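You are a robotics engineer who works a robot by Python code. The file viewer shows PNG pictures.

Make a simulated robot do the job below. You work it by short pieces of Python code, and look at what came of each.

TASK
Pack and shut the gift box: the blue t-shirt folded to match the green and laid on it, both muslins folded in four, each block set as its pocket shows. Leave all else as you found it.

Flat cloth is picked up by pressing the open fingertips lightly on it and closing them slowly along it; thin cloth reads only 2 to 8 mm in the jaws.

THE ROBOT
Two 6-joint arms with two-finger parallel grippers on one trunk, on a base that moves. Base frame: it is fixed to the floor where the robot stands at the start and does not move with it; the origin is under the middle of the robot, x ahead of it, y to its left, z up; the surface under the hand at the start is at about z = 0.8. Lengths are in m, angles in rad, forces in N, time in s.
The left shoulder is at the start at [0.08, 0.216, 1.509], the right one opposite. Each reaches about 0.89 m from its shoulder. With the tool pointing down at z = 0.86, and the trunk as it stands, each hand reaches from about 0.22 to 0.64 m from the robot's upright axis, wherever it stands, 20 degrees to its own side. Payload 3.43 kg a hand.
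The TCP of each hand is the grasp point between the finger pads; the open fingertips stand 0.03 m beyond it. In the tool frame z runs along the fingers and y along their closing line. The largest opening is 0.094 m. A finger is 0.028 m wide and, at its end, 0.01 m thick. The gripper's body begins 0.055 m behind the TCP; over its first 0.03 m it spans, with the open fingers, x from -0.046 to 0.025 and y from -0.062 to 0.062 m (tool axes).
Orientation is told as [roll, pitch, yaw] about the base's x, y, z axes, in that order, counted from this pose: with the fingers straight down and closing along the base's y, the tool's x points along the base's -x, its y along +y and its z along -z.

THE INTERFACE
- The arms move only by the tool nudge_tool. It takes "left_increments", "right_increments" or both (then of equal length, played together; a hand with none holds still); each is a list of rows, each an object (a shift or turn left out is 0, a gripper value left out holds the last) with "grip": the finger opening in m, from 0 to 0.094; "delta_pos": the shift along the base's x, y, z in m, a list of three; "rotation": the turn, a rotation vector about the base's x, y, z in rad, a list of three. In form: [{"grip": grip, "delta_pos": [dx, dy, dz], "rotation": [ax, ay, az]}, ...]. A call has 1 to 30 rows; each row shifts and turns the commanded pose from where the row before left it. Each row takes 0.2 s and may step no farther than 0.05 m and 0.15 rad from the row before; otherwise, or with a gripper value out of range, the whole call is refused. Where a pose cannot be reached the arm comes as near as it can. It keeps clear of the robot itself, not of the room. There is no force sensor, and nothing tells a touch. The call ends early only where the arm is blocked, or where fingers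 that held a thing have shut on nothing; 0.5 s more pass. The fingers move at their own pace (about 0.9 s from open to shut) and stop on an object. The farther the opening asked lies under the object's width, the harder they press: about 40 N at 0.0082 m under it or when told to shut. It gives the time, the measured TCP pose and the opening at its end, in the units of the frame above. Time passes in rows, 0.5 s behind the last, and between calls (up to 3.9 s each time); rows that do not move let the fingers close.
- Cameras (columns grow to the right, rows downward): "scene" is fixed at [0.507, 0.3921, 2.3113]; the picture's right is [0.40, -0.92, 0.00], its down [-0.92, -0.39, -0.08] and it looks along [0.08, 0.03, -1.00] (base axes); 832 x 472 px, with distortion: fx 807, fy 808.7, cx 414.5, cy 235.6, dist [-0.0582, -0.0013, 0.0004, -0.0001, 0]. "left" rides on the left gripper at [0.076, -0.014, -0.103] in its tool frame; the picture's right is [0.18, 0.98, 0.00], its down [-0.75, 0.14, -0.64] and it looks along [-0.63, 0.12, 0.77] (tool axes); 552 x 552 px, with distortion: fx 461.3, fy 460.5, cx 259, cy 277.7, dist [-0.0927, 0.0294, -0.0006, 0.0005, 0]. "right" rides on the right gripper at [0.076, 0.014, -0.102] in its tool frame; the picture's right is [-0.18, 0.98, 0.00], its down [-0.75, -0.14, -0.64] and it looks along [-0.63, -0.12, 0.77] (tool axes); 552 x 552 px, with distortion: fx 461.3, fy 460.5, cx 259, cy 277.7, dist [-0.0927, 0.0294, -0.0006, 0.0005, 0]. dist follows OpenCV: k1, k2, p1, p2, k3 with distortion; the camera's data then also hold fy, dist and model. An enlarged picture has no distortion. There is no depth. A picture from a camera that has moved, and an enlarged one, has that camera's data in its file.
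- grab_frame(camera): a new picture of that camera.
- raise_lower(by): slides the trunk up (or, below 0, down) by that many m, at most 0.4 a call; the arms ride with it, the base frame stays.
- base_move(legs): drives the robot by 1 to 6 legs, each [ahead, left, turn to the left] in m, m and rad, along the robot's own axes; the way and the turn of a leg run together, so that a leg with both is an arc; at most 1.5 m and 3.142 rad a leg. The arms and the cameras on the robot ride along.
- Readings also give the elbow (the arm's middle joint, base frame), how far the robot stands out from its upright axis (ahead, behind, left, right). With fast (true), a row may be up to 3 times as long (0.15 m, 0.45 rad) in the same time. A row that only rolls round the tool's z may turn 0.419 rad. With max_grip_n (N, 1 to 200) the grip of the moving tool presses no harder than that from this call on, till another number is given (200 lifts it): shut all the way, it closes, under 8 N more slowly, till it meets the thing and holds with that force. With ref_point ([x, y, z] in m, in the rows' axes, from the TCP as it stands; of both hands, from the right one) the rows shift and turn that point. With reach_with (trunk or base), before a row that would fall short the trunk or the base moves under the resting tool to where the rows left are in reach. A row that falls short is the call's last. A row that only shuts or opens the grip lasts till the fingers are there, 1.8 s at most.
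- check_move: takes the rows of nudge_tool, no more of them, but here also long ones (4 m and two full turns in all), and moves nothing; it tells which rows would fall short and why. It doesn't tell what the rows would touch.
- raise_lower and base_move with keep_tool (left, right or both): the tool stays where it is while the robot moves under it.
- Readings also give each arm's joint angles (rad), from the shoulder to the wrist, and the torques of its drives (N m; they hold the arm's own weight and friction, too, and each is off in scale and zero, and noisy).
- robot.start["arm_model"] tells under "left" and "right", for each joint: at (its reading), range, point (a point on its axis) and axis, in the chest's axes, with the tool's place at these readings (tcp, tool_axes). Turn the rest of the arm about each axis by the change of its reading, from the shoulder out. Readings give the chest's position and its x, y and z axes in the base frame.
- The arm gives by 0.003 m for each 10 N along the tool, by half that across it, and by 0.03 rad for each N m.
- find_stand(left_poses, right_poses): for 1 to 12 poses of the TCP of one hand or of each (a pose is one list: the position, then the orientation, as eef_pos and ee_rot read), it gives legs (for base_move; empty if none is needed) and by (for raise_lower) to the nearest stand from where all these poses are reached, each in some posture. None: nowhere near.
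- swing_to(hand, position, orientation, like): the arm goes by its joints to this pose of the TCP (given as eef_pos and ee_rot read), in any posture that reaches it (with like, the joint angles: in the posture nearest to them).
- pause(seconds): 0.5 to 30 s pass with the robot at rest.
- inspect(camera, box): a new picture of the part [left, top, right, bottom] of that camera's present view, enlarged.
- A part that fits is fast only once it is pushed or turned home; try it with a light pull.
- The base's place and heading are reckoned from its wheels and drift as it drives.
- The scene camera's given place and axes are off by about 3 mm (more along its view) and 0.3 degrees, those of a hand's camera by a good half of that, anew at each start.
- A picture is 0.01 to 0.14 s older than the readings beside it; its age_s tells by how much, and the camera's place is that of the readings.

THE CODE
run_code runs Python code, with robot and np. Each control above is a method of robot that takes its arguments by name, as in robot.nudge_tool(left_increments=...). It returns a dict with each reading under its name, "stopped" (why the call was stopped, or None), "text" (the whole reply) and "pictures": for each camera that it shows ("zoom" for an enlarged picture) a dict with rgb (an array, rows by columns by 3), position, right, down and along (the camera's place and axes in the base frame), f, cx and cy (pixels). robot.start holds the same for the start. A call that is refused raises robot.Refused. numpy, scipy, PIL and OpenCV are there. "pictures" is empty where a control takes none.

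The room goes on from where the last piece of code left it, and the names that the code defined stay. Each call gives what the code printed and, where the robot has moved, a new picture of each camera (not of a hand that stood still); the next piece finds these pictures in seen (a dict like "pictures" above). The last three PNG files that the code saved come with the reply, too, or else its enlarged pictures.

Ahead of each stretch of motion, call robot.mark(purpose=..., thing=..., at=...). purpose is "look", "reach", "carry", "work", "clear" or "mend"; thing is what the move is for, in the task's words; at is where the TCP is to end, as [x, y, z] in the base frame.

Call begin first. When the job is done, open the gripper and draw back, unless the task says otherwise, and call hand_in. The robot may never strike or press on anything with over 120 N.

Request:
begin()

```text
The code runs in /workdir/runs/start0.
time_s: 0.0
left_eef_pos: [0.2932, 0.4345, 0.9996]
left_ee_rot: [0.0, 0.0, 0.0]
left_width: 0.094
left_joint angles: [0.798, -0.126, 0.0, 2.002, 0.0, -1.878, -0.799]
left_joint torques: [0.26, 6.39, -0.06, 6.81, 0.01, -0.06, 0.01]
left_elbow: [0.074, 0.21, 1.144]
right_eef_pos: [0.6367, 0.0393, 1.2093]
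right_ee_rot: [0.0, 0.0, 0.0]
right_width: 0.094
right_joint angles: [-0.429, 0.908, 0.0, 1.098, 0.0, -2.005, 0.429]
right_joint torques: [-0.27, 27.68, -0.07, 10.54, 0.19, -0.16, 0.07]
right_elbow: [0.36, -0.087, 1.314]
trunk travel left (down, up): [-0.84, 0.0]
robot x, y, heading: [0.0009, -0.0019, 0.001]
stands out: [0.69, 0.33, 0.5, 0.31]
chest position: [0.0003, 0.0001, 1.5084]
chest axes: [[1.0, 0.0, -0.0002], [0.0, 1.0, -0.0001], [0.0002, 0.0001, 1.0]]
at 0 s; pictures: scene, right, left
```

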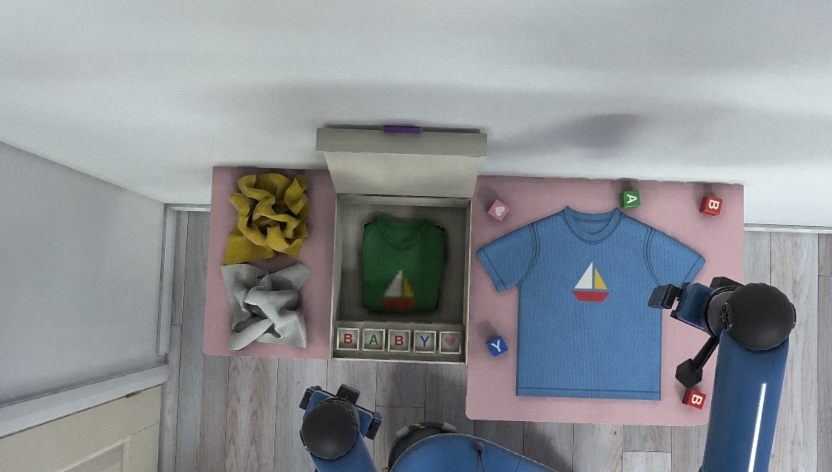

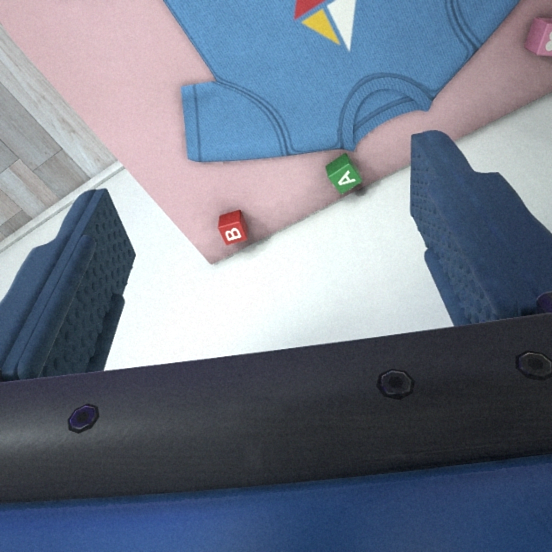

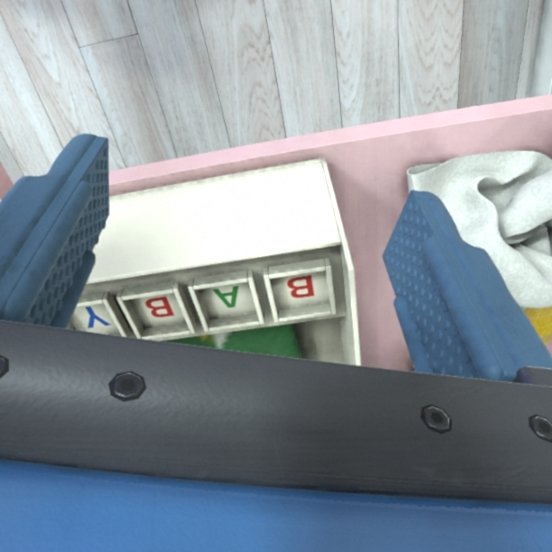

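```python
import json, pprint, cv2
from PIL import Image
s=robot.start
print(s.keys())
print(s['text'] if 'text' in s else '')
pprint.pprint(s['arm_model'])
for k,v in s['pictures'].items():
    print(k,{a:(b if a!='rgb' else b.shape) for a,b in v.items()})
r=robot.inspect(camera='scene',box=[300,110,510,380])
print(r['text'])
print({a:(b if a!='rgb' else b.shape) for a,b in r['pictures']['zoom'].items()})
r=robot.inspect(camera='scene',box=[190,150,340,370])
r=robot.inspect(camera='scene',box=[460,160,760,440])
```

```text
dict_keys(['stopped', 'text', 'time_s', 'left_eef_pos', 'left_ee_rot', 'left_width', 'left_joint angles', 'left_joint torques', 'left_elbow', 'right_eef_pos', 'right_ee_rot', 'right_width', 'right_joint angles', 'right_joint torques', 'right_elbow', 'trunk travel left (down, up)', 'robot x, y, heading', 'stands out', 'chest position', 'chest axes', 'pictures', 'arm_model'])
time_s: 0.0
left_eef_pos: [0.2932, 0.4345, 0.9996]
left_ee_rot: [0.0, 0.0, 0.0]
left_width: 0.094
left_joint angles: [0.798, -0.126, 0.0, 2.002, 0.0, -1.878, -0.799]
left_joint torques: [0.26, 6.39, -0.06, 6.81, 0.01, -0.06, 0.01]
left_elbow: [0.074, 0.21, 1.144]
right_eef_pos: [0.6367, 0.0393, 1.2093]
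right_ee_rot: [0.0, 0.0, 0.0]
right_width: 0.094
right_joint angles: [-0.429, 0.908, 0.0, 1.098, 0.0, -2.005, 0.429]
right_joint torques: [-0.27, 27.68, -0.07, 10.54, 0.19, -0.16, 0.07]
right_elbow: [0.36, -0.087, 1.314]
trunk travel left (down, up): [-0.84, 0.0]
robot x, y, heading: [0.0009, -0.0019, 0.001]
stands out: [0.69, 0.33, 0.5, 0.31]
chest position: [0.0003, 0.0001, 1.5084]
chest axes: [[1.0, 0.0, -0.0002], [0.0, 1.0, -0.0001], [0.0002, 0.0001, 1.0]]
{'left': {'at': [0.79831, -0.12531, 0.0, 2.00259, -0.0007, -1.87745, -0.79919],
          'axis': [[-0.0002, -0.0001, 1.0],
                   [0.7162, -0.6979, 0.0001],
                   [0.0, 0.0, 0.0],
                   [0.7162, -0.6979, 0.0001],
                   [-0.6653, -0.6828, -0.3019],
                   [0.7163, -0.6978, -0.0005],
                   [0.0003, -0.0004, 1.0]],
          'point': [[0.0796, 0.2155, 0.1021],
                    [0.0797, 0.2155, 0.0002],
                    [0.0702, 0.2058, -0.1076],
                    [0.0738, 0.2094, -0.364],
                    [0.1492, 0.2868, -0.3686],
                    [0.2929, 0.4342, -0.3034],
                    [0.2928, 0.4342, -0.3734]],
          'range': [[-1.8675, 1.8675],
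                    [-1.15192, 2.16421],
                    [0.0, 0.0],
                    [0.03491, 2.56563],
                    [-2.86234, 2.86234],
                    [-2.00713, 2.00713],
                    [-3.00197, 3.00197]],
          'slides': [False, False, False, False, False, False, False],
          'tcp': [0.2928, 0.4343, -0.5084],
          'tool_axes': [[-1.0, 0.0007, 0.0003],
                        [0.0007, 1.0, 0.0004],
                        [-0.0003, 0.0004, -1.0]]},
 'right': {'at': [-0.42953, 0.90705, 0.0, 1.09851, 0.0, -2.00503, 0.429],
           'axis': [[0.0002, 0.0001, -1.0],
                    [0.4164, -0.9092, 0.0],
                    [0.0, 0.0, 0.0],
                    [0.4164, -0.9092, 0.0],
                    [0.8245, 0.3776, 0.4213],
                    [0.4164, -0.9092, 0.0],
                    [0.0005, 0.0002, -1.0]],
           'point': [[0.0796, -0.2158, 0.1021],
                     [0.0797, -0.2158, 0.0002],
                     [0.1576, -0.1801, -0.0668],
                     [0.36, -0.0874, -0.1939],
                     [0.458, -0.0425, -0.1846],
                     [0.636, 0.039, -0.0936],
                     [0.6361, 0.0391, -0.1636]],
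           'range': [[-1.8675, 1.8675],
                     [-1.15192, 2.16421],
                     [0.0, 0.0],
                     [0.03491, 2.56563],
                     [-2.86234, 2.86234],
                     [-2.00713, 2.00713],
                     [-3.00197, 3.00197]],
           'slides': [False, False, False, False, False, False, False],
           'tcp': [0.6361, 0.0391, -0.2986],
           'tool_axes': [[-1.0, -0.0005, -0.0005],
                         [-0.0005, 1.0, 0.0002],
                         [0.0005, 0.0002, -1.0]]}}
scene {'position': array([0.507 , 0.3921, 2.3113]), 'right': array([ 0.395 , -0.9187,  0.    ]), 'down': array([-0.9155, -0.3937, -0.0828]), 'along': array([ 0.0761,  0.0327, -0.9966]), 'f': 807.0, 'cx': 414.5, 'cy': 235.6, 'fy': 808.7, 'dist': array([-0.0582, -0.0013,  0.0004, -0.0001,  0.    ]), 'model': 'radial', 'age_s': 0.111, 'rgb': (472, 832, 3)}
right {'position': array([0.5597, 0.0529, 1.3127]), 'right': array([ 1.839e-01,  9.830e-01, -5.000e-04]), 'down': array([ 0.7547, -0.1409,  0.6408]), 'along': array([ 0.6298, -0.1181, -0.7677]), 'f': 461.3, 'cx': 259.0, 'cy': 277.7, 'fy': 460.5, 'dist': array([-0.0927,  0.0294, -0.0006,  0.0005,  0.    ]), 'model': 'radial', 'age_s': 0.126, 'rgb': (552, 552, 3)}
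left {'position': array([0.2176, 0.4216, 1.1028]), 'right': array([-1.833e-01,  9.830e-01,  8.000e-04]), 'down': array([0.7554, 0.1403, 0.6401]), 'along': array([ 0.6291,  0.1179, -0.7683]), 'f': 461.3, 'cx': 259.0, 'cy': 277.7, 'fy': 460.5, 'dist': array([-0.0927,  0.0294, -0.0006,  0.0005,  0.    ]), 'model': 'radial', 'age_s': 0.119, 'rgb': (552, 552, 3)}
1.75 times; it has an f, cx and cy of its own
{'position': array([0.507 , 0.3921, 2.3113]), 'right': array([ 0.395 , -0.9187,  0.    ]), 'down': array([-0.9155, -0.3937, -0.0828]), 'along': array([ 0.0761,  0.0327, -0.9966]), 'f': 1414.6, 'cx': 432.6, 'cy': 220.3, 'age_s': 0.111, 'rgb': (474, 832, 3)}
at 0 s; pictures: 002_zoom.png, 003_zoom.png, 004_zoom.png
```

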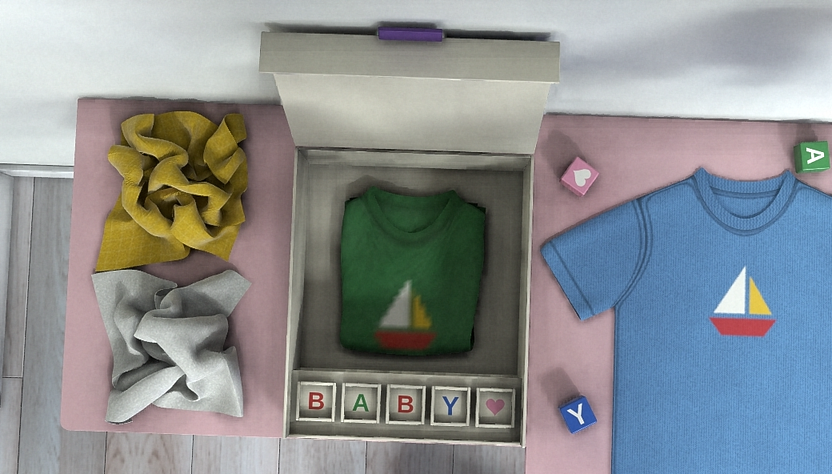

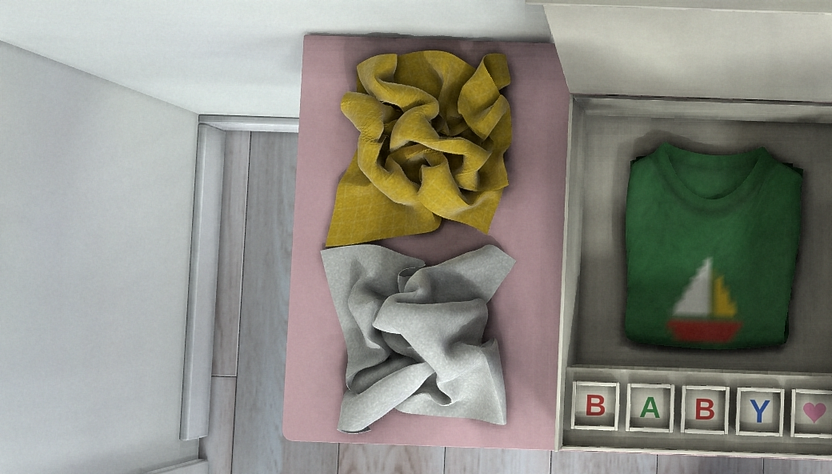

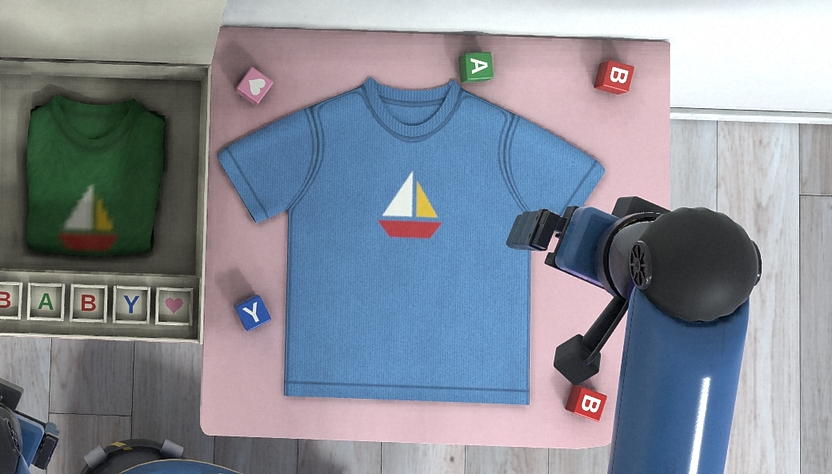

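```python
import os
def camK(c):
    return np.array([[c['f'],0,c['cx']],[0,c.get('fy',c['f']),c['cy']],[0,0,1.]])
def camD(c):
    return np.array(c['dist'],float) if 'dist' in c and c['dist'] is not None else np.zeros(5)
def camR(c):
    return np.array([c['right'],c['down'],c['along']],float)
def proj(c,P):
    P=np.atleast_2d(np.array(P,float))
    X=(P-c['position'])@camR(c).T
    x=X[:,0]/X[:,2];y=X[:,1]/X[:,2]
    k1,k2,p1,p2,k3=camD(c)
    r2=x*x+y*y
    f=1+k1*r2+k2*r2*r2+k3*r2**3
    xd=x*f+2*p1*x*y+p2*(r2+2*x*x); yd=y*f+p1*(r2+2*y*y)+2*p2*x*y
    K=camK(c)
    return np.stack([K[0,0]*xd+K[0,2],K[1,1]*yd+K[1,2]],1)
def ray(c,px):
    p=np.array(px,float).reshape(-1,1,2)
    n=cv2.undistortPointsIter(p,camK(c),camD(c),None,None,(cv2.TERM_CRITERIA_COUNT|cv2.TERM_CRITERIA_EPS,50,1e-9)).reshape(-1,2)
    d=np.c_[n,np.ones(len(n))]@camR(c)
    return d/np.linalg.norm(d,axis=1,keepdims=True)
def onz(c,px,z):
    d=ray(c,px); t=(z-c['position'][2])/d[:,2]
    r=c['position']+d*t[:,None]
    return r[0] if len(r)==1 else r
def tri(obs):
    A=np.zeros((3,3));b=np.zeros(3)
    for c,px in obs:
        d=ray(c,px)[0];M=np.eye(3)-np.outer(d,d);A+=M;b+=M@c['position']
    P=np.linalg.solve(A,b)
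    res=[float(np.linalg.norm(np.cross(P-c['position'],ray(c,px)[0]))) for c,px in obs]
    return P,np.round(res,4)
def zoom(box,cam='scene'):
    r=robot.inspect(camera=cam,box=[int(b) for b in box]); return r['pictures']['zoom']
def save(img,name):
    Image.fromarray(np.ascontiguousarray(img).astype(np.uint8)).save(name)
S0=robot.start['pictures']
z1=zoom([330,295,470,375]); z2=zoom([330,200,470,320]); z3=zoom([310,110,495,215])
np.set_printoptions(precision=4,suppress=True)
```

```text
at 0 s; pictures: 005_zoom.png, 006_zoom.png, 007_zoom.png
```

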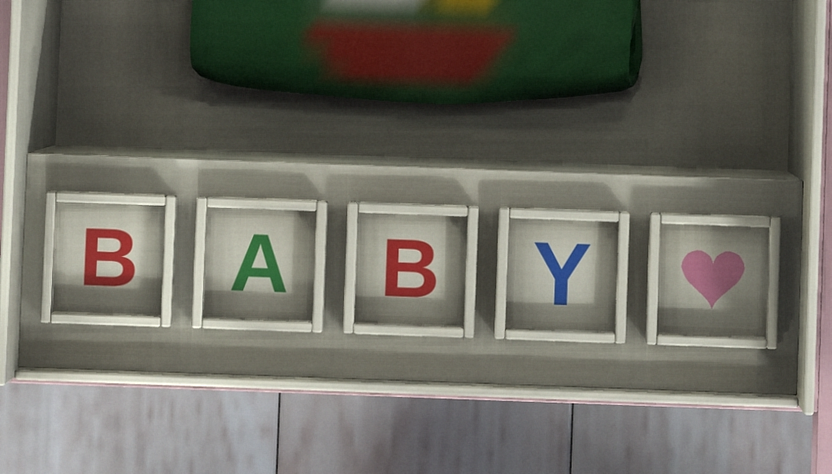

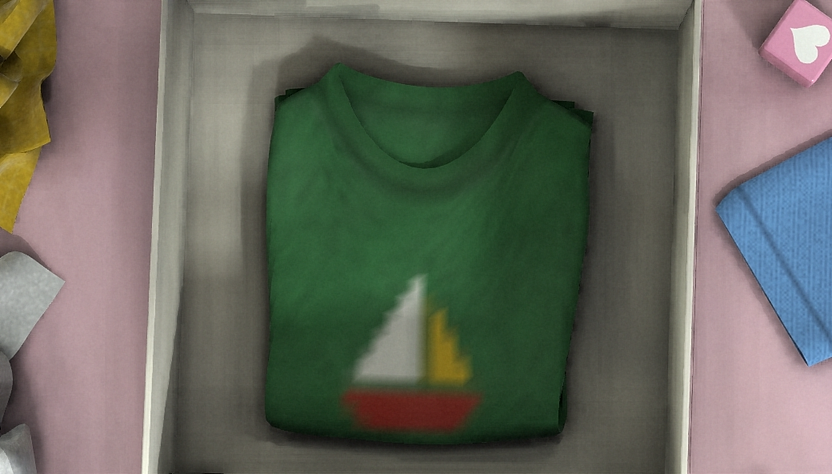

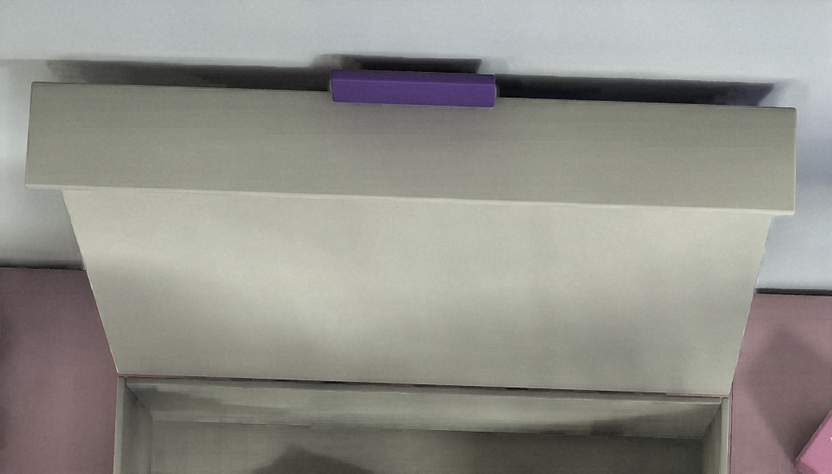

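```python
z4=zoom([200,165,340,270]); z5=zoom([200,255,340,360]); z6=zoom([0,100,552,400],'left')
```

```text
at 0 s; pictures: 008_zoom.png, 009_zoom.png, 010_zoom.png
```

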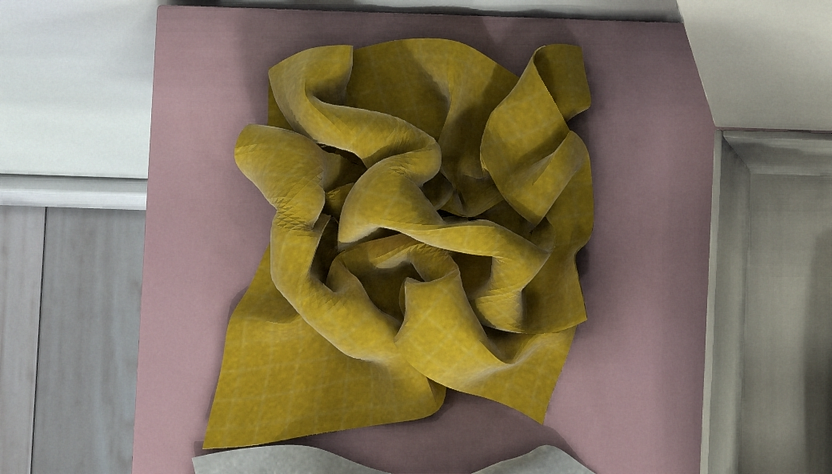

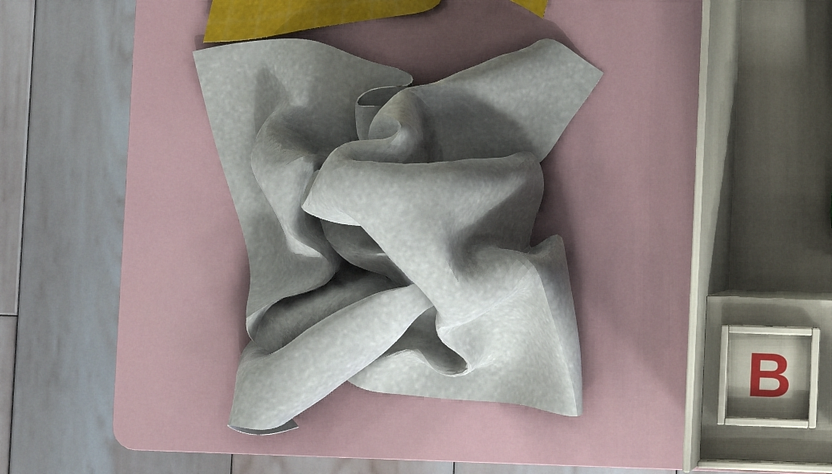

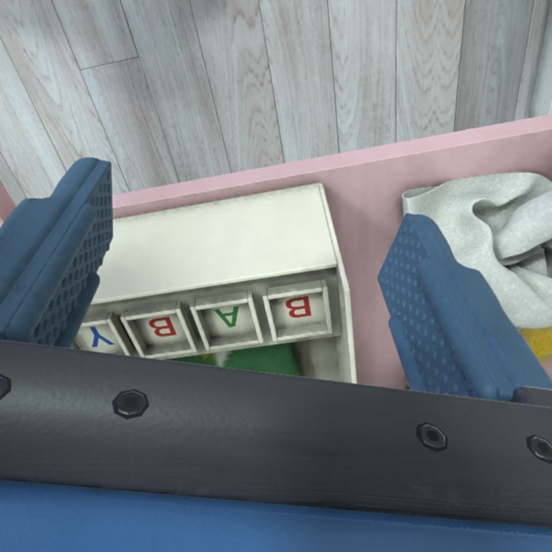

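```python
z7=zoom([470,180,610,260]); z8=zoom([600,175,740,255]); z9=zoom([190,130,400,290],'right')
```

```text
at 0 s; pictures: 011_zoom.png, 012_zoom.png, 013_zoom.png
```

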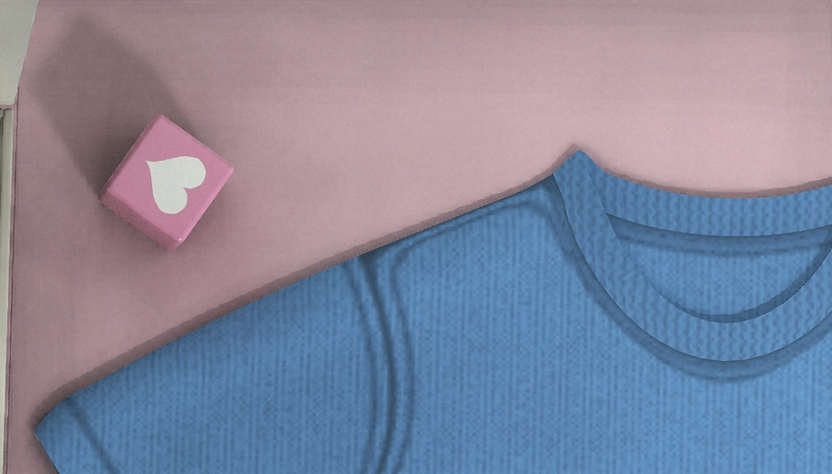

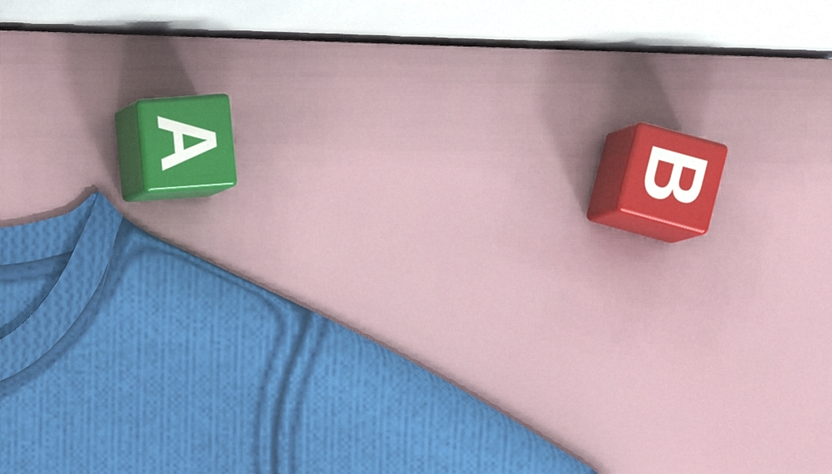

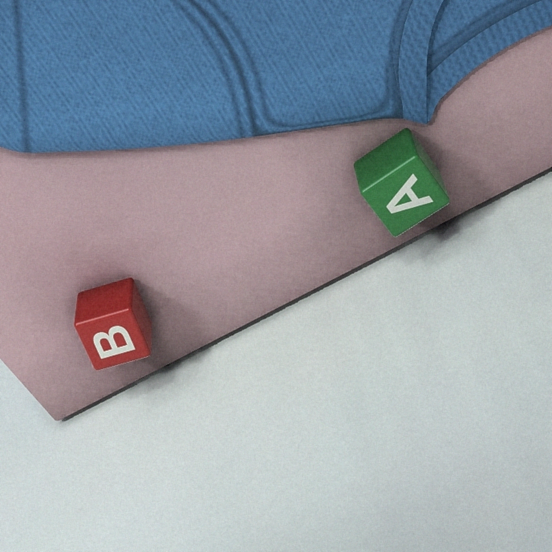

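```python
z10=zoom([250,230,370,350],'left'); z11=zoom([450,310,590,390]); z12=zoom([620,360,760,440])
print('table corner',tri([(z8,(829,58)),(z9,(61,420))]))
print('collar R',tri([(z8,(97,190)),(z9,(428,123))]))
print('A top corners')
for a,b in [((138,99),(450,203)),((229,95),(394,236)),((235,183),(361,192)),((144,190),(417,158))]:
    print(tri([(z8,a),(z9,b)]))
print('B top corners')
for a,b in [((640,125),(151,355)),((727,145),(95,370)),((708,233),(76,322)),((620,212),(132,308))]:
    print(tri([(z8,a),(z9,b)]))
```

```text
table corner (array([ 0.9643, -0.0952,  0.7744]), array([0.0025, 0.0025]))
collar R (array([0.8185, 0.1165, 0.7932]), array([0.0081, 0.0081]))
A top corners
(array([0.8458, 0.1206, 0.8201]), array([0.0078, 0.0078]))
(array([0.8597, 0.0941, 0.8169]), array([0.0077, 0.0077]))
(array([0.8345, 0.0812, 0.8158]), array([0.0075, 0.0075]))
(array([0.8196, 0.1075, 0.8211]), array([0.0071, 0.0071]))
B top corners
(array([ 0.9082, -0.0331,  0.8083]), array([0.0059, 0.0059]))
(array([ 0.9158, -0.0642,  0.8015]), array([0.0048, 0.0048]))
(array([ 0.8872, -0.0688,  0.7985]), array([0.0061, 0.0061]))
(array([ 0.8794, -0.0374,  0.8071]), array([0.0065, 0.0065]))
at 0 s; pictures: 014_zoom.png, 015_zoom.png, 016_zoom.png
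```

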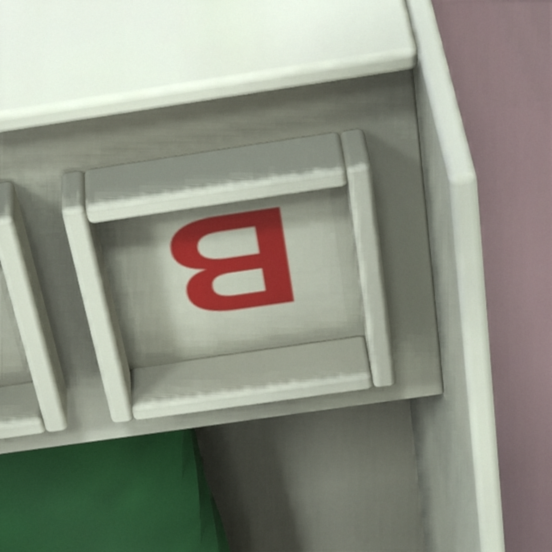

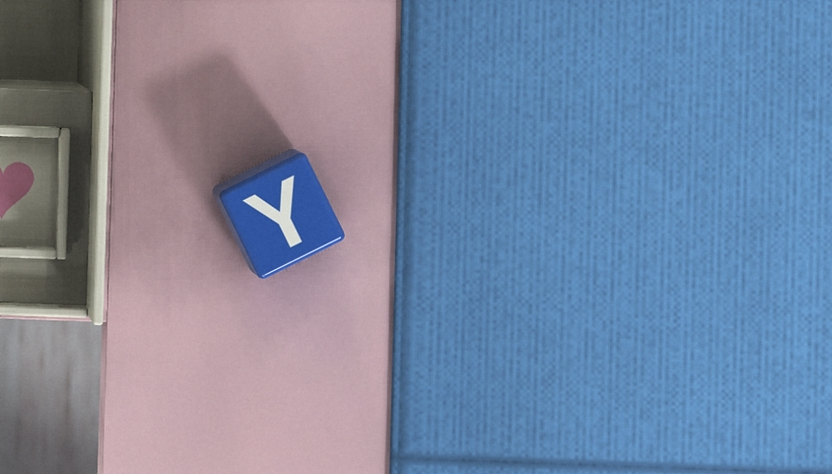

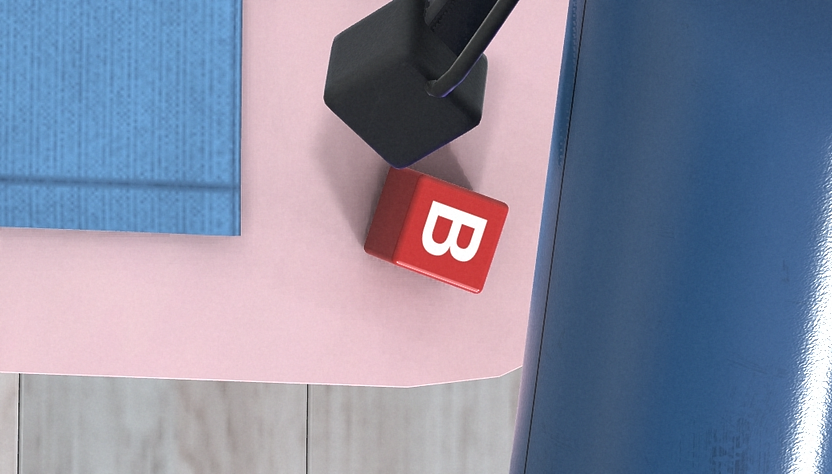

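```python
z13=zoom([640,265,780,345]); z14=zoom([280,375,420,455]); z15=zoom([360,392,640,472])
def fingerpts(pos,w):
    out=[]
    for sy in (1,-1):
        for sx in (1,-1):
            for t in (0,0.01):
                out.append(np.array(pos)+[sx*0.014,sy*(w/2+t),-0.03])
    return np.array(out)
print(proj(z13,fingerpts(s['right_eef_pos'],0.094)))
print(proj(z14,fingerpts(s['left_eef_pos'],0.094)))
print(proj(S0['right'],fingerpts(s['right_eef_pos'],0.094)))
print(proj(S0['left'],fingerpts(s['left_eef_pos'],0.094)))
print(proj(z13,S0['right']['position']),proj(z12,S0['right']['position']))
```

```text
[[ 85.3088 172.9428]
 [ 46.946  156.5772]
 [ 42.1505 279.7333]
 [  3.7277 263.3057]
 [447.0087 327.2446]
 [485.6036 343.7092]
 [404.4181 434.6196]
 [443.0738 451.1468]]
[[221.2071 107.1567]
 [188.5632  92.8787]
 [180.7377 200.2953]
 [148.0512 185.9713]
 [528.8493 241.7151]
 [561.6614 256.0667]
 [488.7823 335.288 ]
 [521.6375 349.6859]]
[[404.4973 214.7302]
 [433.9275 210.36  ]
 [405.1277 137.8547]
 [438.0826 132.6841]
 [141.5469 255.0155]
 [115.9786 259.0554]
 [112.7986 188.0994]
 [ 84.7965 193.3427]]
[[376.1798 252.3469]
 [401.9697 256.4227]
 [405.0757 184.5545]
 [433.3447 189.8452]
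 [111.4593 211.8481]
 [ 81.9042 207.4733]
 [110.5951 134.0833]
 [ 77.4893 128.9187]]
[[259.5751 625.0017]] [[375.0193  71.6417]]
at 0 s; pictures: 017_zoom.png, 018_zoom.png, 019_zoom.png
```

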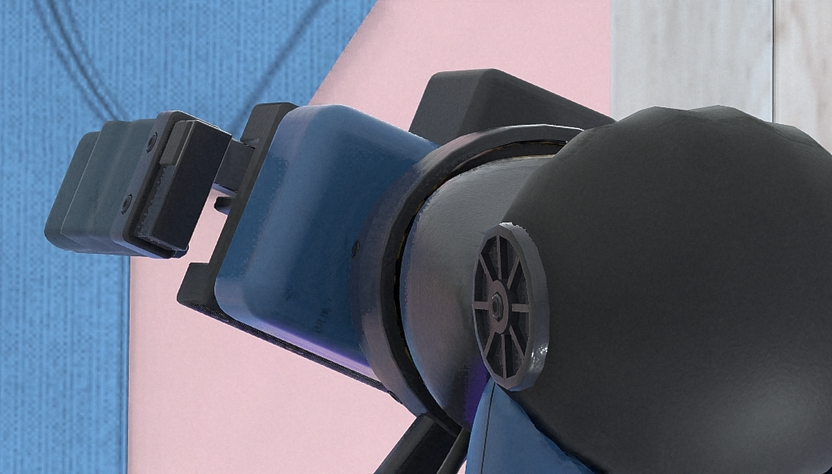

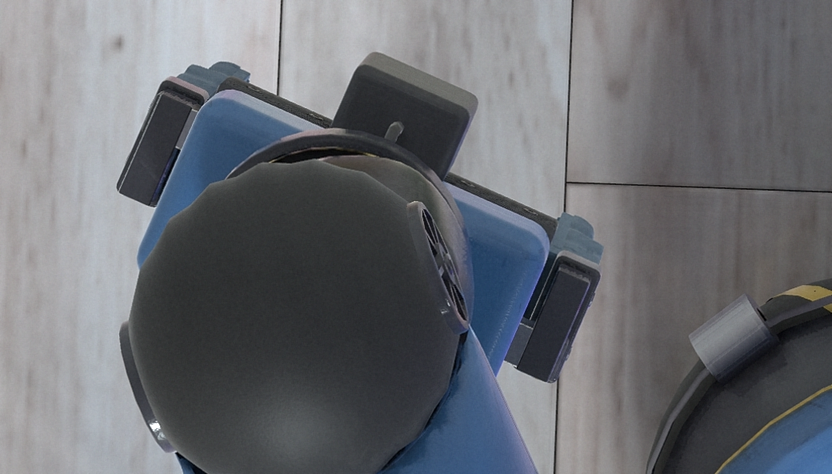

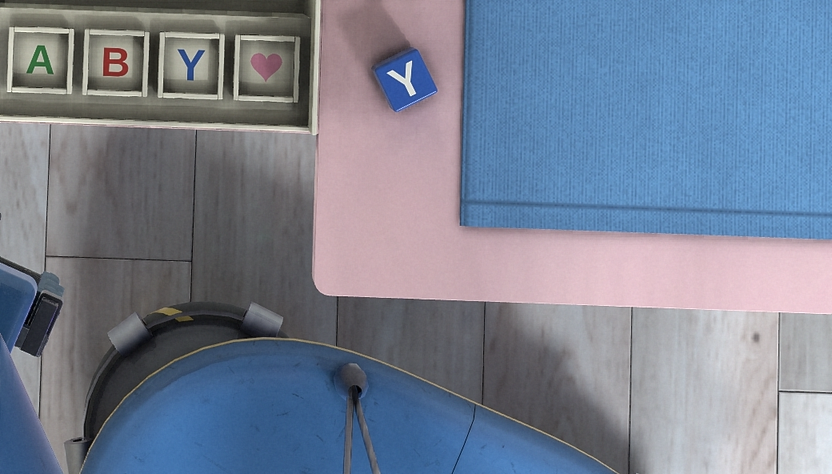

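```python
from scipy.spatial.transform import Rotation as Rot
from scipy.optimize import least_squares
def corr(c,x):
    # x: rotvec (cam frame), translation (cam frame)
    R=camR(c); d=dict(c)
    R2=Rot.from_rotvec(x[:3]).as_matrix()@R
    d['right'],d['down'],d['along']=R2
    d['position']=np.array(c['position'])+x[3:6]@R
    return d
pairs=[
 [('scene',z8,(829,58)),('right',z9,(61,420))],
 [('scene',z8,(97,190)),('right',z9,(428,123))],
 [('scene',z8,(216,140)),('right',z9,(386.5,209))], # A apex (approx)
 [('scene',z8,(138,99)),('right',z9,(450,203))],
 [('scene',z8,(229,95)),('right',z9,(394,236))],
 [('scene',z8,(235,183)),('right',z9,(361,192))],
 [('scene',z8,(144,190)),('right',z9,(417,158))],
 [('scene',z8,(640,125)),('right',z9,(151,355))],
 [('scene',z8,(727,145)),('right',z9,(95,370))],
 [('scene',z8,(708,233)),('right',z9,(76,322))],
 [('scene',z8,(620,212)),('right',z9,(132,308))],
 [('scene',z1,(46,322)),('left',z10,(358,165))],
 [('scene',z1,(52,193)),('left',z10,(383,385))],
 [('scene',z1,(166,326)),('left',z10,(73,205))],
 [('scene',z1,(171,196)),('left',z10,(122,420))],
 [('scene',z1,(84,285)),('left',z10,(280,208))],
 [('scene',z1,(86,229)),('left',z10,(294,301))],
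 [('scene',z1,(28,153)),('left',z10,(441,393))],
]
pl=np.array(s['left_eef_pos']);pr=np.array(s['right_eef_pos'])
known=[(z13,(86,131),pr+[0.014,0.057,-0.03]),(z13,(43,238),pr+[-0.014,0.057,-0.03]),
       (z14,(251,72),pl+[0.014,0.047,-0.03]),(z14,(218,59),pl+[0.014,0.057,-0.03]),
       (z14,(566,212),pl+[0.014,-0.047,-0.03]),(z14,(598,226),pl+[0.014,-0.057,-0.03])]
idx={'scene':0,'left':1,'right':2}
def res(x):
    r=[]
    C=x[:18].reshape(3,6);P=x[18:].reshape(-1,3)
    r+=list(C[0,:3]/np.radians(0.3))+list(C[0,3:]/np.array([.003,.003,.006]))
    for i in (1,2): r+=list(C[i,:3]/np.radians(0.17))+list(C[i,3:]/0.0017)
    for p,ob in zip(P,pairs):
        for k,c,px in ob: r+=list((proj(corr(c,C[idx[k]]),p)[0]-px)/2.0)
    for c,px,p in known: r+=list((proj(corr(c,C[0]),p)[0]-px)/5.0)
    return np.array(r)
x0=np.r_[np.zeros(18),np.concatenate([tri([(c,px) for k,c,px in ob])[0] for ob in pairs])]
sol=least_squares(res,x0)
CAL={k:sol.x[:18].reshape(3,6)[i] for k,i in idx.items()}
print(CAL, sol.cost)
print(sol.x[18:].reshape(-1,3))
print(np.round(sol.fun[18:],1))
```

```text
{'scene': array([ 0.0065,  0.0058,  0.0008, -0.0019,  0.    ,  0.0023]), 'left': array([ 0.0001,  0.0003,  0.0001, -0.0005,  0.0001,  0.0002]), 'right': array([ 0.0013, -0.0019,  0.0006,  0.0001,  0.0011,  0.0008])} 13.406097475881595
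[[ 0.9408 -0.0799  0.8065]
 [ 0.8086  0.1204  0.8044]
 [ 0.8329  0.0967  0.8312]
 [ 0.835   0.1245  0.832 ]
 [ 0.8475  0.0986  0.8316]
 [ 0.8226  0.0861  0.8311]
 [ 0.8091  0.1117  0.8332]
 [ 0.8889 -0.0227  0.8361]
 [ 0.8948 -0.0516  0.8324]
 [ 0.8665 -0.0559  0.8319]
 [ 0.8605 -0.0267  0.8368]
 [ 0.3677  0.4885  0.9009]
 [ 0.4028  0.502   0.9014]
 [ 0.3806  0.4556  0.9005]
 [ 0.416   0.4693  0.9011]
 [ 0.3814  0.4829  0.8941]
 [ 0.3967  0.4889  0.894 ]
 [ 0.4103  0.5137  0.8933]]
[ 1.6  0.4  2.7 -1.3 -0.2  0.1 -0.2  0.3  0.1 -0.   0.1 -0.1 -0.2  0.1
 -0.2  0.2 -0.3  0.1 -0.3  0.4 -0.   0.  -0.   0.   0.6 -0.2  0.5 -0.7
 -0.3 -0.  -0.4  0.2  0.2  0.   0.3 -0.2 -0.8 -0.2 -1.2  0.7 -0.7 -0.1
 -1.   0.6 -0.3 -0.  -0.1  0.  -0.3 -0.  -0.1  0.   0.   0.   0.   0.
  0.2  0.1  0.1  0.  -0.  -0.  -0.   0.   0.1  0.   0.1 -0.   0.1  0.
  0.  -0.   0.1 -0.6 -0.1 -0.6  0.8  0.7  0.8  0.5 -0.7 -0.3 -0.6 -0.2]
at 0 s; pictures: none, as the robot has not moved
```

```python
def SC(c): return corr(c,CAL['scene'])
def LC(c): return corr(c,CAL['left'])
def RC(c): return corr(c,CAL['right'])
ZT=0.802
a=onz(SC(z4),(160,6),ZT); b=onz(SC(z8),(829,58),ZT); print(a,b, np.degrees(np.arctan2(*(a-b)[[1,0]]))-90)
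a2=onz(SC(z15),(335,295),ZT); b2=onz(SC(z12),(400,387),ZT); print(a2,b2,np.degrees(np.arctan2(*(a2-b2)[[1,0]]))-90)
a3=onz(SC(z1),(52,193),.901); b3=onz(SC(z1),(775,217),.901); print(np.degrees(np.arctan2(*(a3-b3)[[1,0]]))-90)
TH=np.radians(21.5)
```

```text
[0.5788 0.8497 0.802 ] [ 0.942  -0.0803  0.802 ] 21.330193237694544
[0.3405 0.2135 0.802 ] [ 0.4848 -0.1576  0.802 ] 21.258808737684916
21.46130736122703
at 0 s; pictures: none, as the robot has not moved
```

```python
TH=np.radians(21.3)
EU=np.array([np.sin(TH),-np.cos(TH),0]);EV=np.array([np.cos(TH),np.sin(TH),0]);EZ=np.array([0,0,1.])
MT=np.array([EU,EV,EZ])   # table = MT @ base
def T(P): return np.array(P,float)@MT.T
def B(p): return np.array(p,float)@MT
def ortho(cams,u0,u1,v0,v1,z,ppm=1500,grid=0.05,name='o.png',marks=None,gain=1.0,lines=True):
    W=int((u1-u0)*ppm);H=int((v1-v0)*ppm)
    uu,vv=np.meshgrid(u0+(np.arange(W)+.5)/ppm,v1-(np.arange(H)+.5)/ppm)
    P=B(np.stack([uu.ravel(),vv.ravel(),np.full(W*H,z)],1))
    out=np.zeros((H,W,3),np.uint8)
    if isinstance(cams,dict): cams=[cams]
    for c in cams:
        px=proj(c,P).astype(np.float32).reshape(H,W,2)
        X=(P-c['position'])@camR(c).T
        ok=((X[:,2]>0.01)&(np.hypot(X[:,0],X[:,1])<1.1*np.abs(X[:,2]))).reshape(H,W)
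        h,w=c['rgb'].shape[:2]
        m=(px[...,0]>=0)&(px[...,0]<w-1)&(px[...,1]>=0)&(px[...,1]<h-1)&ok
        im=cv2.remap(np.ascontiguousarray(c['rgb']),px[...,0],px[...,1],cv2.INTER_CUBIC)
        out[m]=im[m]
    out=np.clip(out.astype(float)*gain,0,255).astype(np.uint8)
    raw=out.copy()
    if grid:
        ov=out.copy()
        for u in np.arange(np.ceil(u0/grid)*grid,u1,grid):
            x=int((u-u0)*ppm)
            if lines: cv2.line(ov,(x,0),(x,H),(255,255,0),1)
            cv2.putText(out,'%.2f'%u,(x+2,12),0,0.4,(0,0,0),2);cv2.putText(ov,'%.2f'%u,(x+2,12),0,0.4,(0,0,0),2)
            cv2.putText(out,'%.2f'%u,(x+2,12),0,0.4,(255,255,255),1);cv2.putText(ov,'%.2f'%u,(x+2,12),0,0.4,(255,255,255),1)
        for v in np.arange(np.ceil(v0/grid)*grid,v1,grid):
            y=int((v1-v)*ppm)
            if lines: cv2.line(ov,(0,y),(W,y),(255,255,0),1)
            cv2.putText(out,'%.2f'%v,(2,y-2),0,0.4,(0,0,0),2);cv2.putText(ov,'%.2f'%v,(2,y-2),0,0.4,(0,0,0),2)
            cv2.putText(out,'%.2f'%v,(2,y-2),0,0.4,(255,255,255),1);cv2.putText(ov,'%.2f'%v,(2,y-2),0,0.4,(255,255,255),1)
        out=cv2.addWeighted(out,0.7,ov,0.3,0)
    for m in (marks or []):
        cv2.circle(out,(int((m[0]-u0)*ppm),int((v1-m[1])*ppm)),4,(255,0,0),1)
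    if name: save(out,name)
    return raw
def scene_cams(u0,u1,v0,v1,z=0.802,tile=280):
    c0=SC(S0['scene'])
    px=proj(c0,B([[u0,v0,z],[u0,v1,z],[u1,v0,z],[u1,v1,z]]))
    x0,y0=np.maximum(px.min(0)-3,0);x1,y1=np.minimum(px.max(0)+3,[832,472])
    tw=tile;th=tile*472/832
    nx=int(np.ceil((x1-x0)/(tw-12)));ny=int(np.ceil((y1-y0)/(th-12)))
    out=[]
    for i in range(nx):
        for j in range(ny):
            cx=x0+(i+.5)*(x1-x0)/nx;cy=y0+(j+.5)*(y1-y0)/ny
            l=np.clip(cx-tw/2,0,832-tw);t=np.clip(cy-th/2,0,472-th)
            out.append(SC(zoom([l,t,l+tw,t+th])))
    return out
def smap(u0,u1,v0,v1,z=0.802,ppm=1500,name='o.png',tile=280,**k):
    cs=scene_cams(u0,u1,v0,v1,z,tile)
    return ortho(cs,u0,u1,v0,v1,z,ppm,name=name,**k)
_=smap(-0.12,0.48,0.36,0.90,name='a.png',ppm=1700)
_=smap(-0.62,-0.02,0.45,0.92,name='b.png',ppm=1700)
```

```text
at 0 s; pictures: a.png, b.png
```

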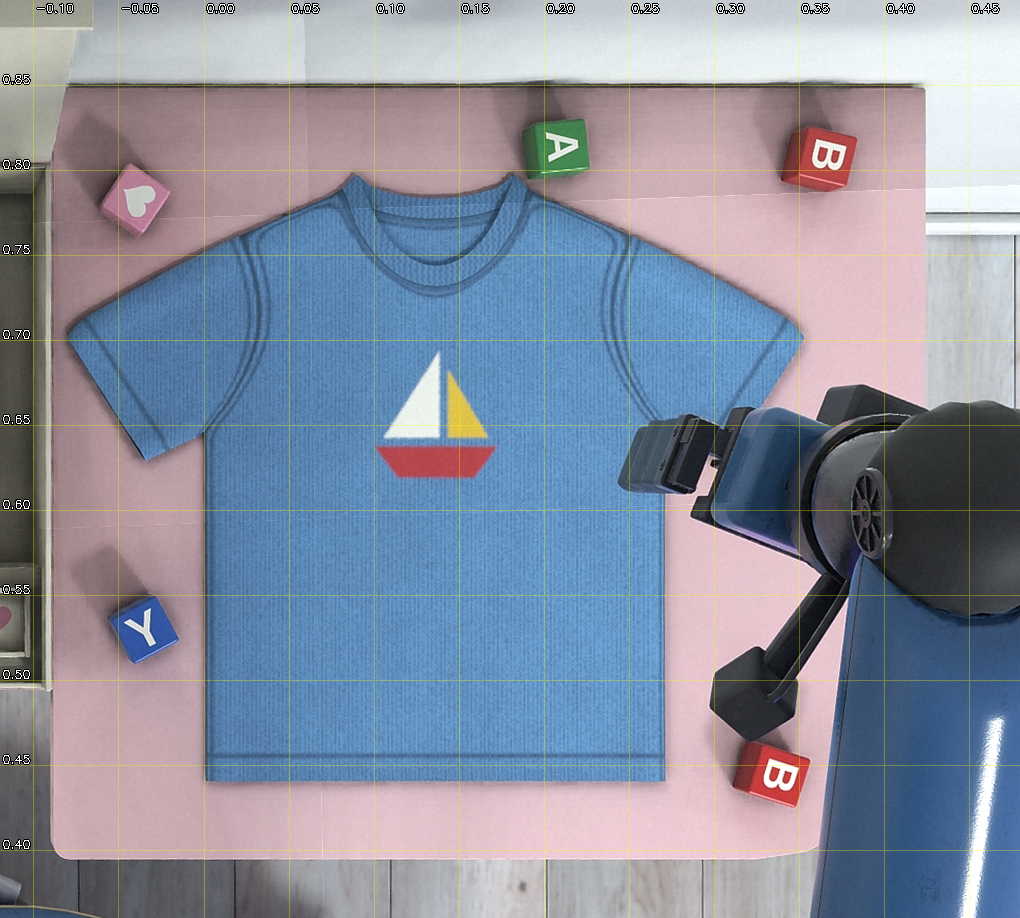

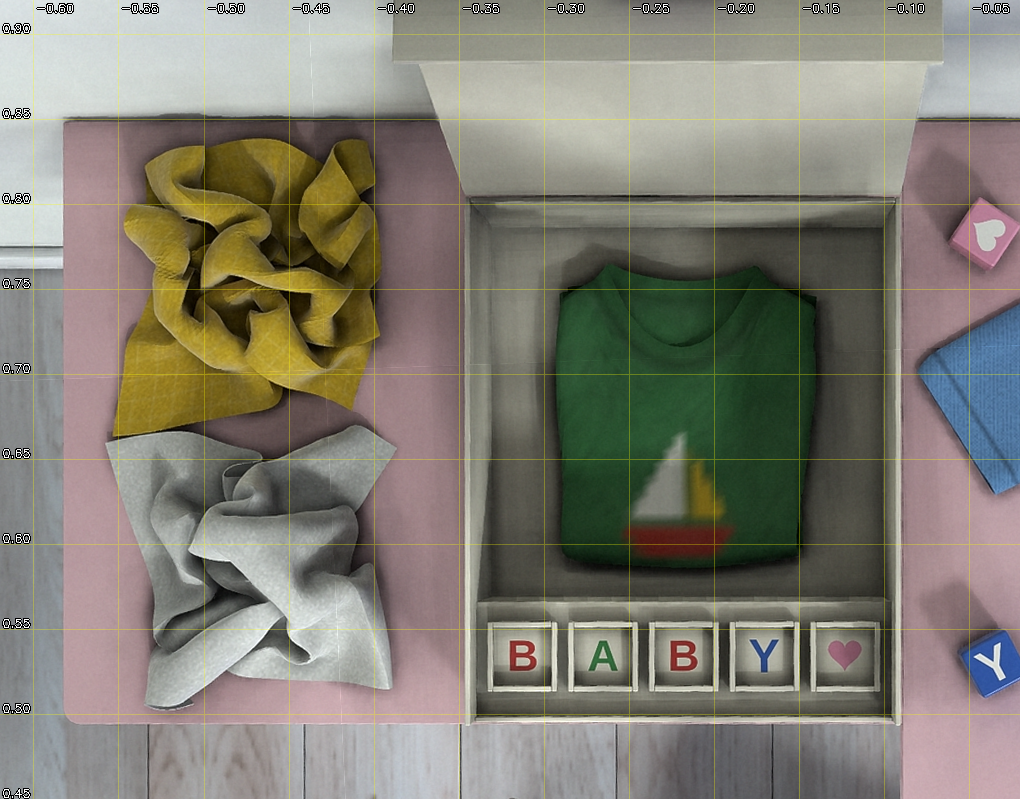

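```python
zb=zoom([310,320,450,400]); zc=zoom([400,115,500,225])
print('side wall front top',T(tri([(SC(zb),(130,233)),(LC(z10),(463,180))])[0]))
print('box front-left bottom',T(onz(LC(z6),(321,183),ZT)))
print('table left edge by left cam',T(onz(LC(z6),[(120,208),(550,132)],ZT)))
print('scene cam',T(SC(S0['scene'])['position']))
zd=zoom([290,130,400,370],'left')
```

```text
side wall front top [-0.33    0.5044  0.9251]
box front-left bottom [-0.3319  0.5034  0.802 ]
table left edge by left cam [[-0.1805  0.4952  0.802 ]
 [-0.4872  0.4955  0.802 ]]
scene cam [-0.1831  0.6149  2.309 ]
at 0 s; pictures: 030_zoom.png, 031_zoom.png, 032_zoom.png
```

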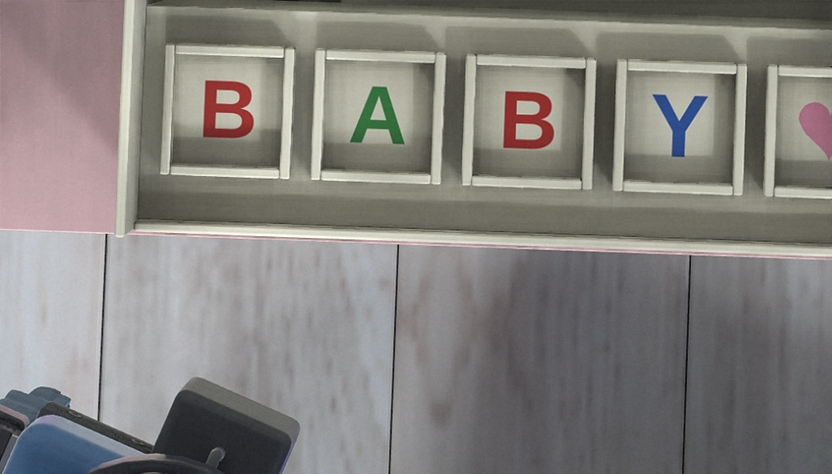

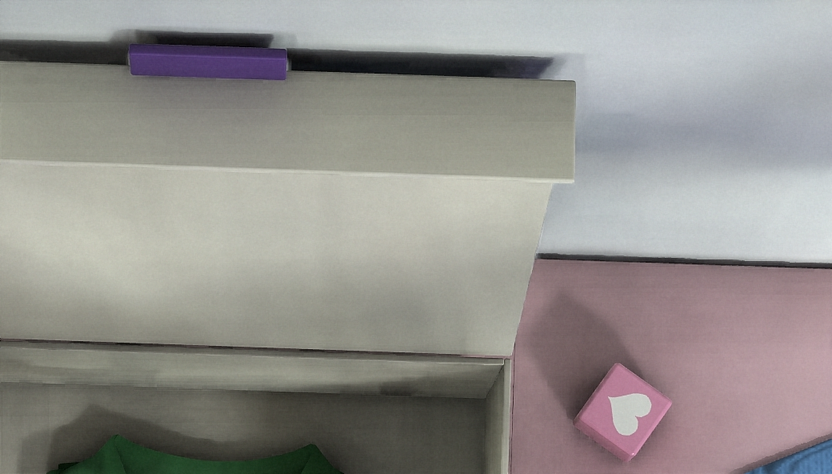

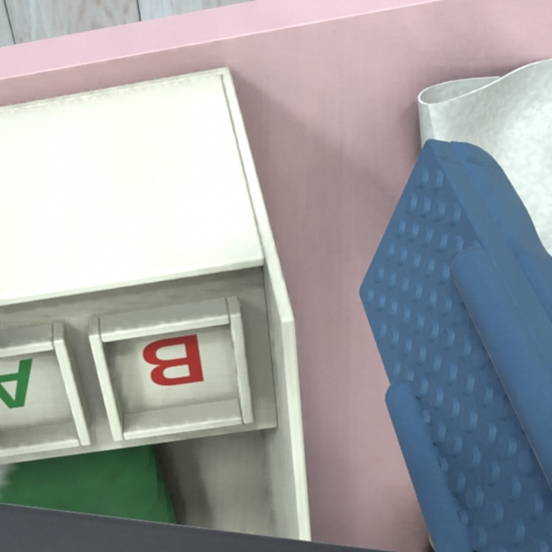

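```python
print(T(onz(LC(S0['left']),[(0,0),(0,170),(120,165),(276,0),(276,135),(551,0),(551,92)],0.0)))
print(T(onz(RC(S0['right']),[(0,30),(115,160),(0,240)],0.0)))
print('base front',T(onz(SC(z15),[(250,338),(470,405),(610,470)],0.3)), onz(SC(z15),[(250,338),(470,405),(610,470),(353,378)],0.3))
AM=s['arm_model']
JI=[0,1,3,4,5,6]
def fk_chest(side,q,pts=False):
    m=AM[side];Tm=np.eye(4);P=[]
    for i in range(7):
        if i==2: continue
        a=np.array(m['axis'][i]);a=a/np.linalg.norm(a);p=np.array(m['point'][i])
        P.append(Tm[:3,:3]@p+Tm[:3,3])
        R=Rot.from_rotvec(a*(q[i]-m['at'][i])).as_matrix()
        E=np.eye(4);E[:3,:3]=R;E[:3,3]=p-R@p
        Tm=Tm@E
    tcp=Tm[:3,:3]@np.array(m['tcp'])+Tm[:3,3]
    Rt=Tm[:3,:3]@np.array(m['tool_axes']).T
    return (tcp,Rt,P) if pts else (tcp,Rt)
print(fk_chest('left',np.zeros(7),True))
print(fk_chest('right',np.zeros(7),True))
r=robot.check_move(right_increments=[{'delta_pos':[-0.33,0.38,-0.2]}]);print(r['text'])
ze=zoom([0,0,276,276],'left')
```

```text
[[ 0.2592  0.3917  0.    ]
 [ 0.4686  0.7605  0.    ]
 [ 0.1429  0.8137  0.    ]
 [-0.3203  0.5136  0.    ]
 [-0.2704  0.8117  0.    ]
 [-0.9049  0.611   0.    ]
 [-0.9425  0.8173  0.    ]]
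[[0.8647 0.3865 0.    ]
 [0.8609 0.8368 0.    ]
 [1.4259 0.8395 0.    ]]
base front [[-0.1088  0.2836  0.3   ]
 [ 0.0753  0.2356  0.3   ]
 [ 0.1924  0.187   0.3   ]] [[ 0.2247  0.2044  0.3   ]
 [ 0.2469  0.0154  0.3   ]
 [ 0.2441 -0.1113  0.3   ]
 [ 0.2286  0.1131  0.3   ]]
(array([ 0.0798,  0.2156, -0.8848]), array([[-1.    , -0.0001,  0.0002],
       [-0.0001,  1.    ,  0.    ],
       [-0.0002,  0.    , -1.    ]]), [array([0.0796, 0.2155, 0.1021]), array([0.0797, 0.2154, 0.0002]), array([ 0.1168,  0.2155, -0.3622]), array([ 0.0798,  0.2155, -0.4638]), array([ 0.0798,  0.2155, -0.6798]), array([ 0.0798,  0.2155, -0.7498])])
(array([ 0.0799, -0.2157, -0.8848]), array([[-1.    ,  0.    , -0.    ],
       [ 0.    ,  1.    ,  0.0001],
       [ 0.    ,  0.0001, -1.    ]]), [array([ 0.0796, -0.2158,  0.1021]), array([ 0.0797, -0.2158,  0.0002]), array([ 0.1167, -0.2158, -0.3622]), array([ 0.0798, -0.2157, -0.4639]), array([ 0.0798, -0.2157, -0.6798]), array([ 0.0799, -0.2157, -0.7498])])
right hand would fall short: row 1 (row 1: the arm would meet the robot's body; short by 0.194 m and 0.0 rad; no clear posture reaches the last pose from here; it does with the base -0.141 m ahead and 0.141 to the left and the trunk moved by -0.15; with reach_with the robot looks for a place from which the rows are in reach)
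at 0 s; pictures: scene, 034_zoom.png
```

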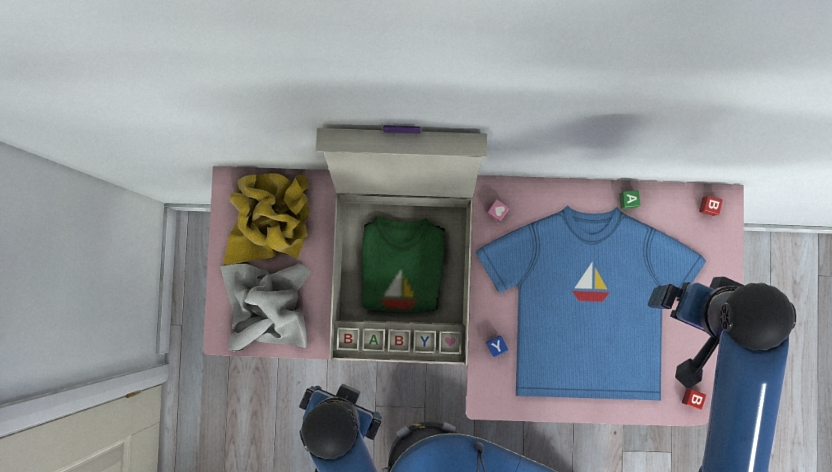

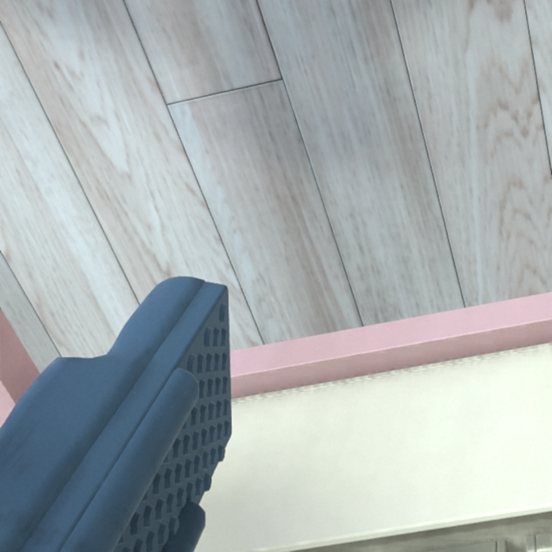

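```python
for z in (0.95,0.80,0.72):
  for x in (0.3,0.25,0.2,0.15,0.1):
    p0=np.array(s['left_eef_pos'])
    rows=[{'delta_pos':list(np.array([0.3,0.2,z])-p0)},{'delta_pos':[0,-0.1,0]},{'delta_pos':[x-0.3,0,0]}]
    r=robot.check_move(left_increments=rows);print(z,x,r['text'][:200])
print(r.keys())
```

```text
0.95 0.3 every row is in reach
0.95 0.25 every row is in reach
0.95 0.2 every row is in reach
0.95 0.15 left hand would fall short: row 3 (row 3: the arm would meet the robot's body; short by 0.048 m and 0.0 rad; no clear posture reaches the last pose from here; it does with the base -0.071 m ahead and 
0.95 0.1 left hand would fall short: row 3 (row 3: the arm would meet the robot's body; short by 0.098 m and 0.0 rad; no clear posture reaches the last pose from here; it does with the base -0.1 m ahead and 0.
0.8 0.3 every row is in reach
0.8 0.25 every row is in reach
0.8 0.2 every row is in reach
0.8 0.15 left hand would fall short: row 3 (row 3: the arm would meet the robot's body; short by 0.048 m and 0.0 rad; no clear posture reaches the last pose from here; it does with the base -0.071 m ahead and 
0.8 0.1 left hand would fall short: row 3 (row 3: the arm would meet the robot's body; short by 0.098 m and 0.0 rad; no clear posture reaches the last pose from here; it does with the base -0.1 m ahead and 0.
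0.72 0.3 every row is in reach
0.72 0.25 every row is in reach
0.72 0.2 every row is in reach
0.72 0.15 left hand would fall short: row 3 (row 3: the arm would meet the robot's body; short by 0.048 m and 0.0 rad; no clear posture reaches the last pose from here; it does with the base -0.071 m ahead and 
0.72 0.1 left hand would fall short: row 3 (row 3: the arm would meet the robot's body; short by 0.098 m and 0.0 rad; no clear posture reaches the last pose from here; it does with the base -0.1 m ahead and 0.
dict_keys(['stopped', 'text', 'left hand would fall short', 'pictures'])
at 0 s; pictures: scene
```

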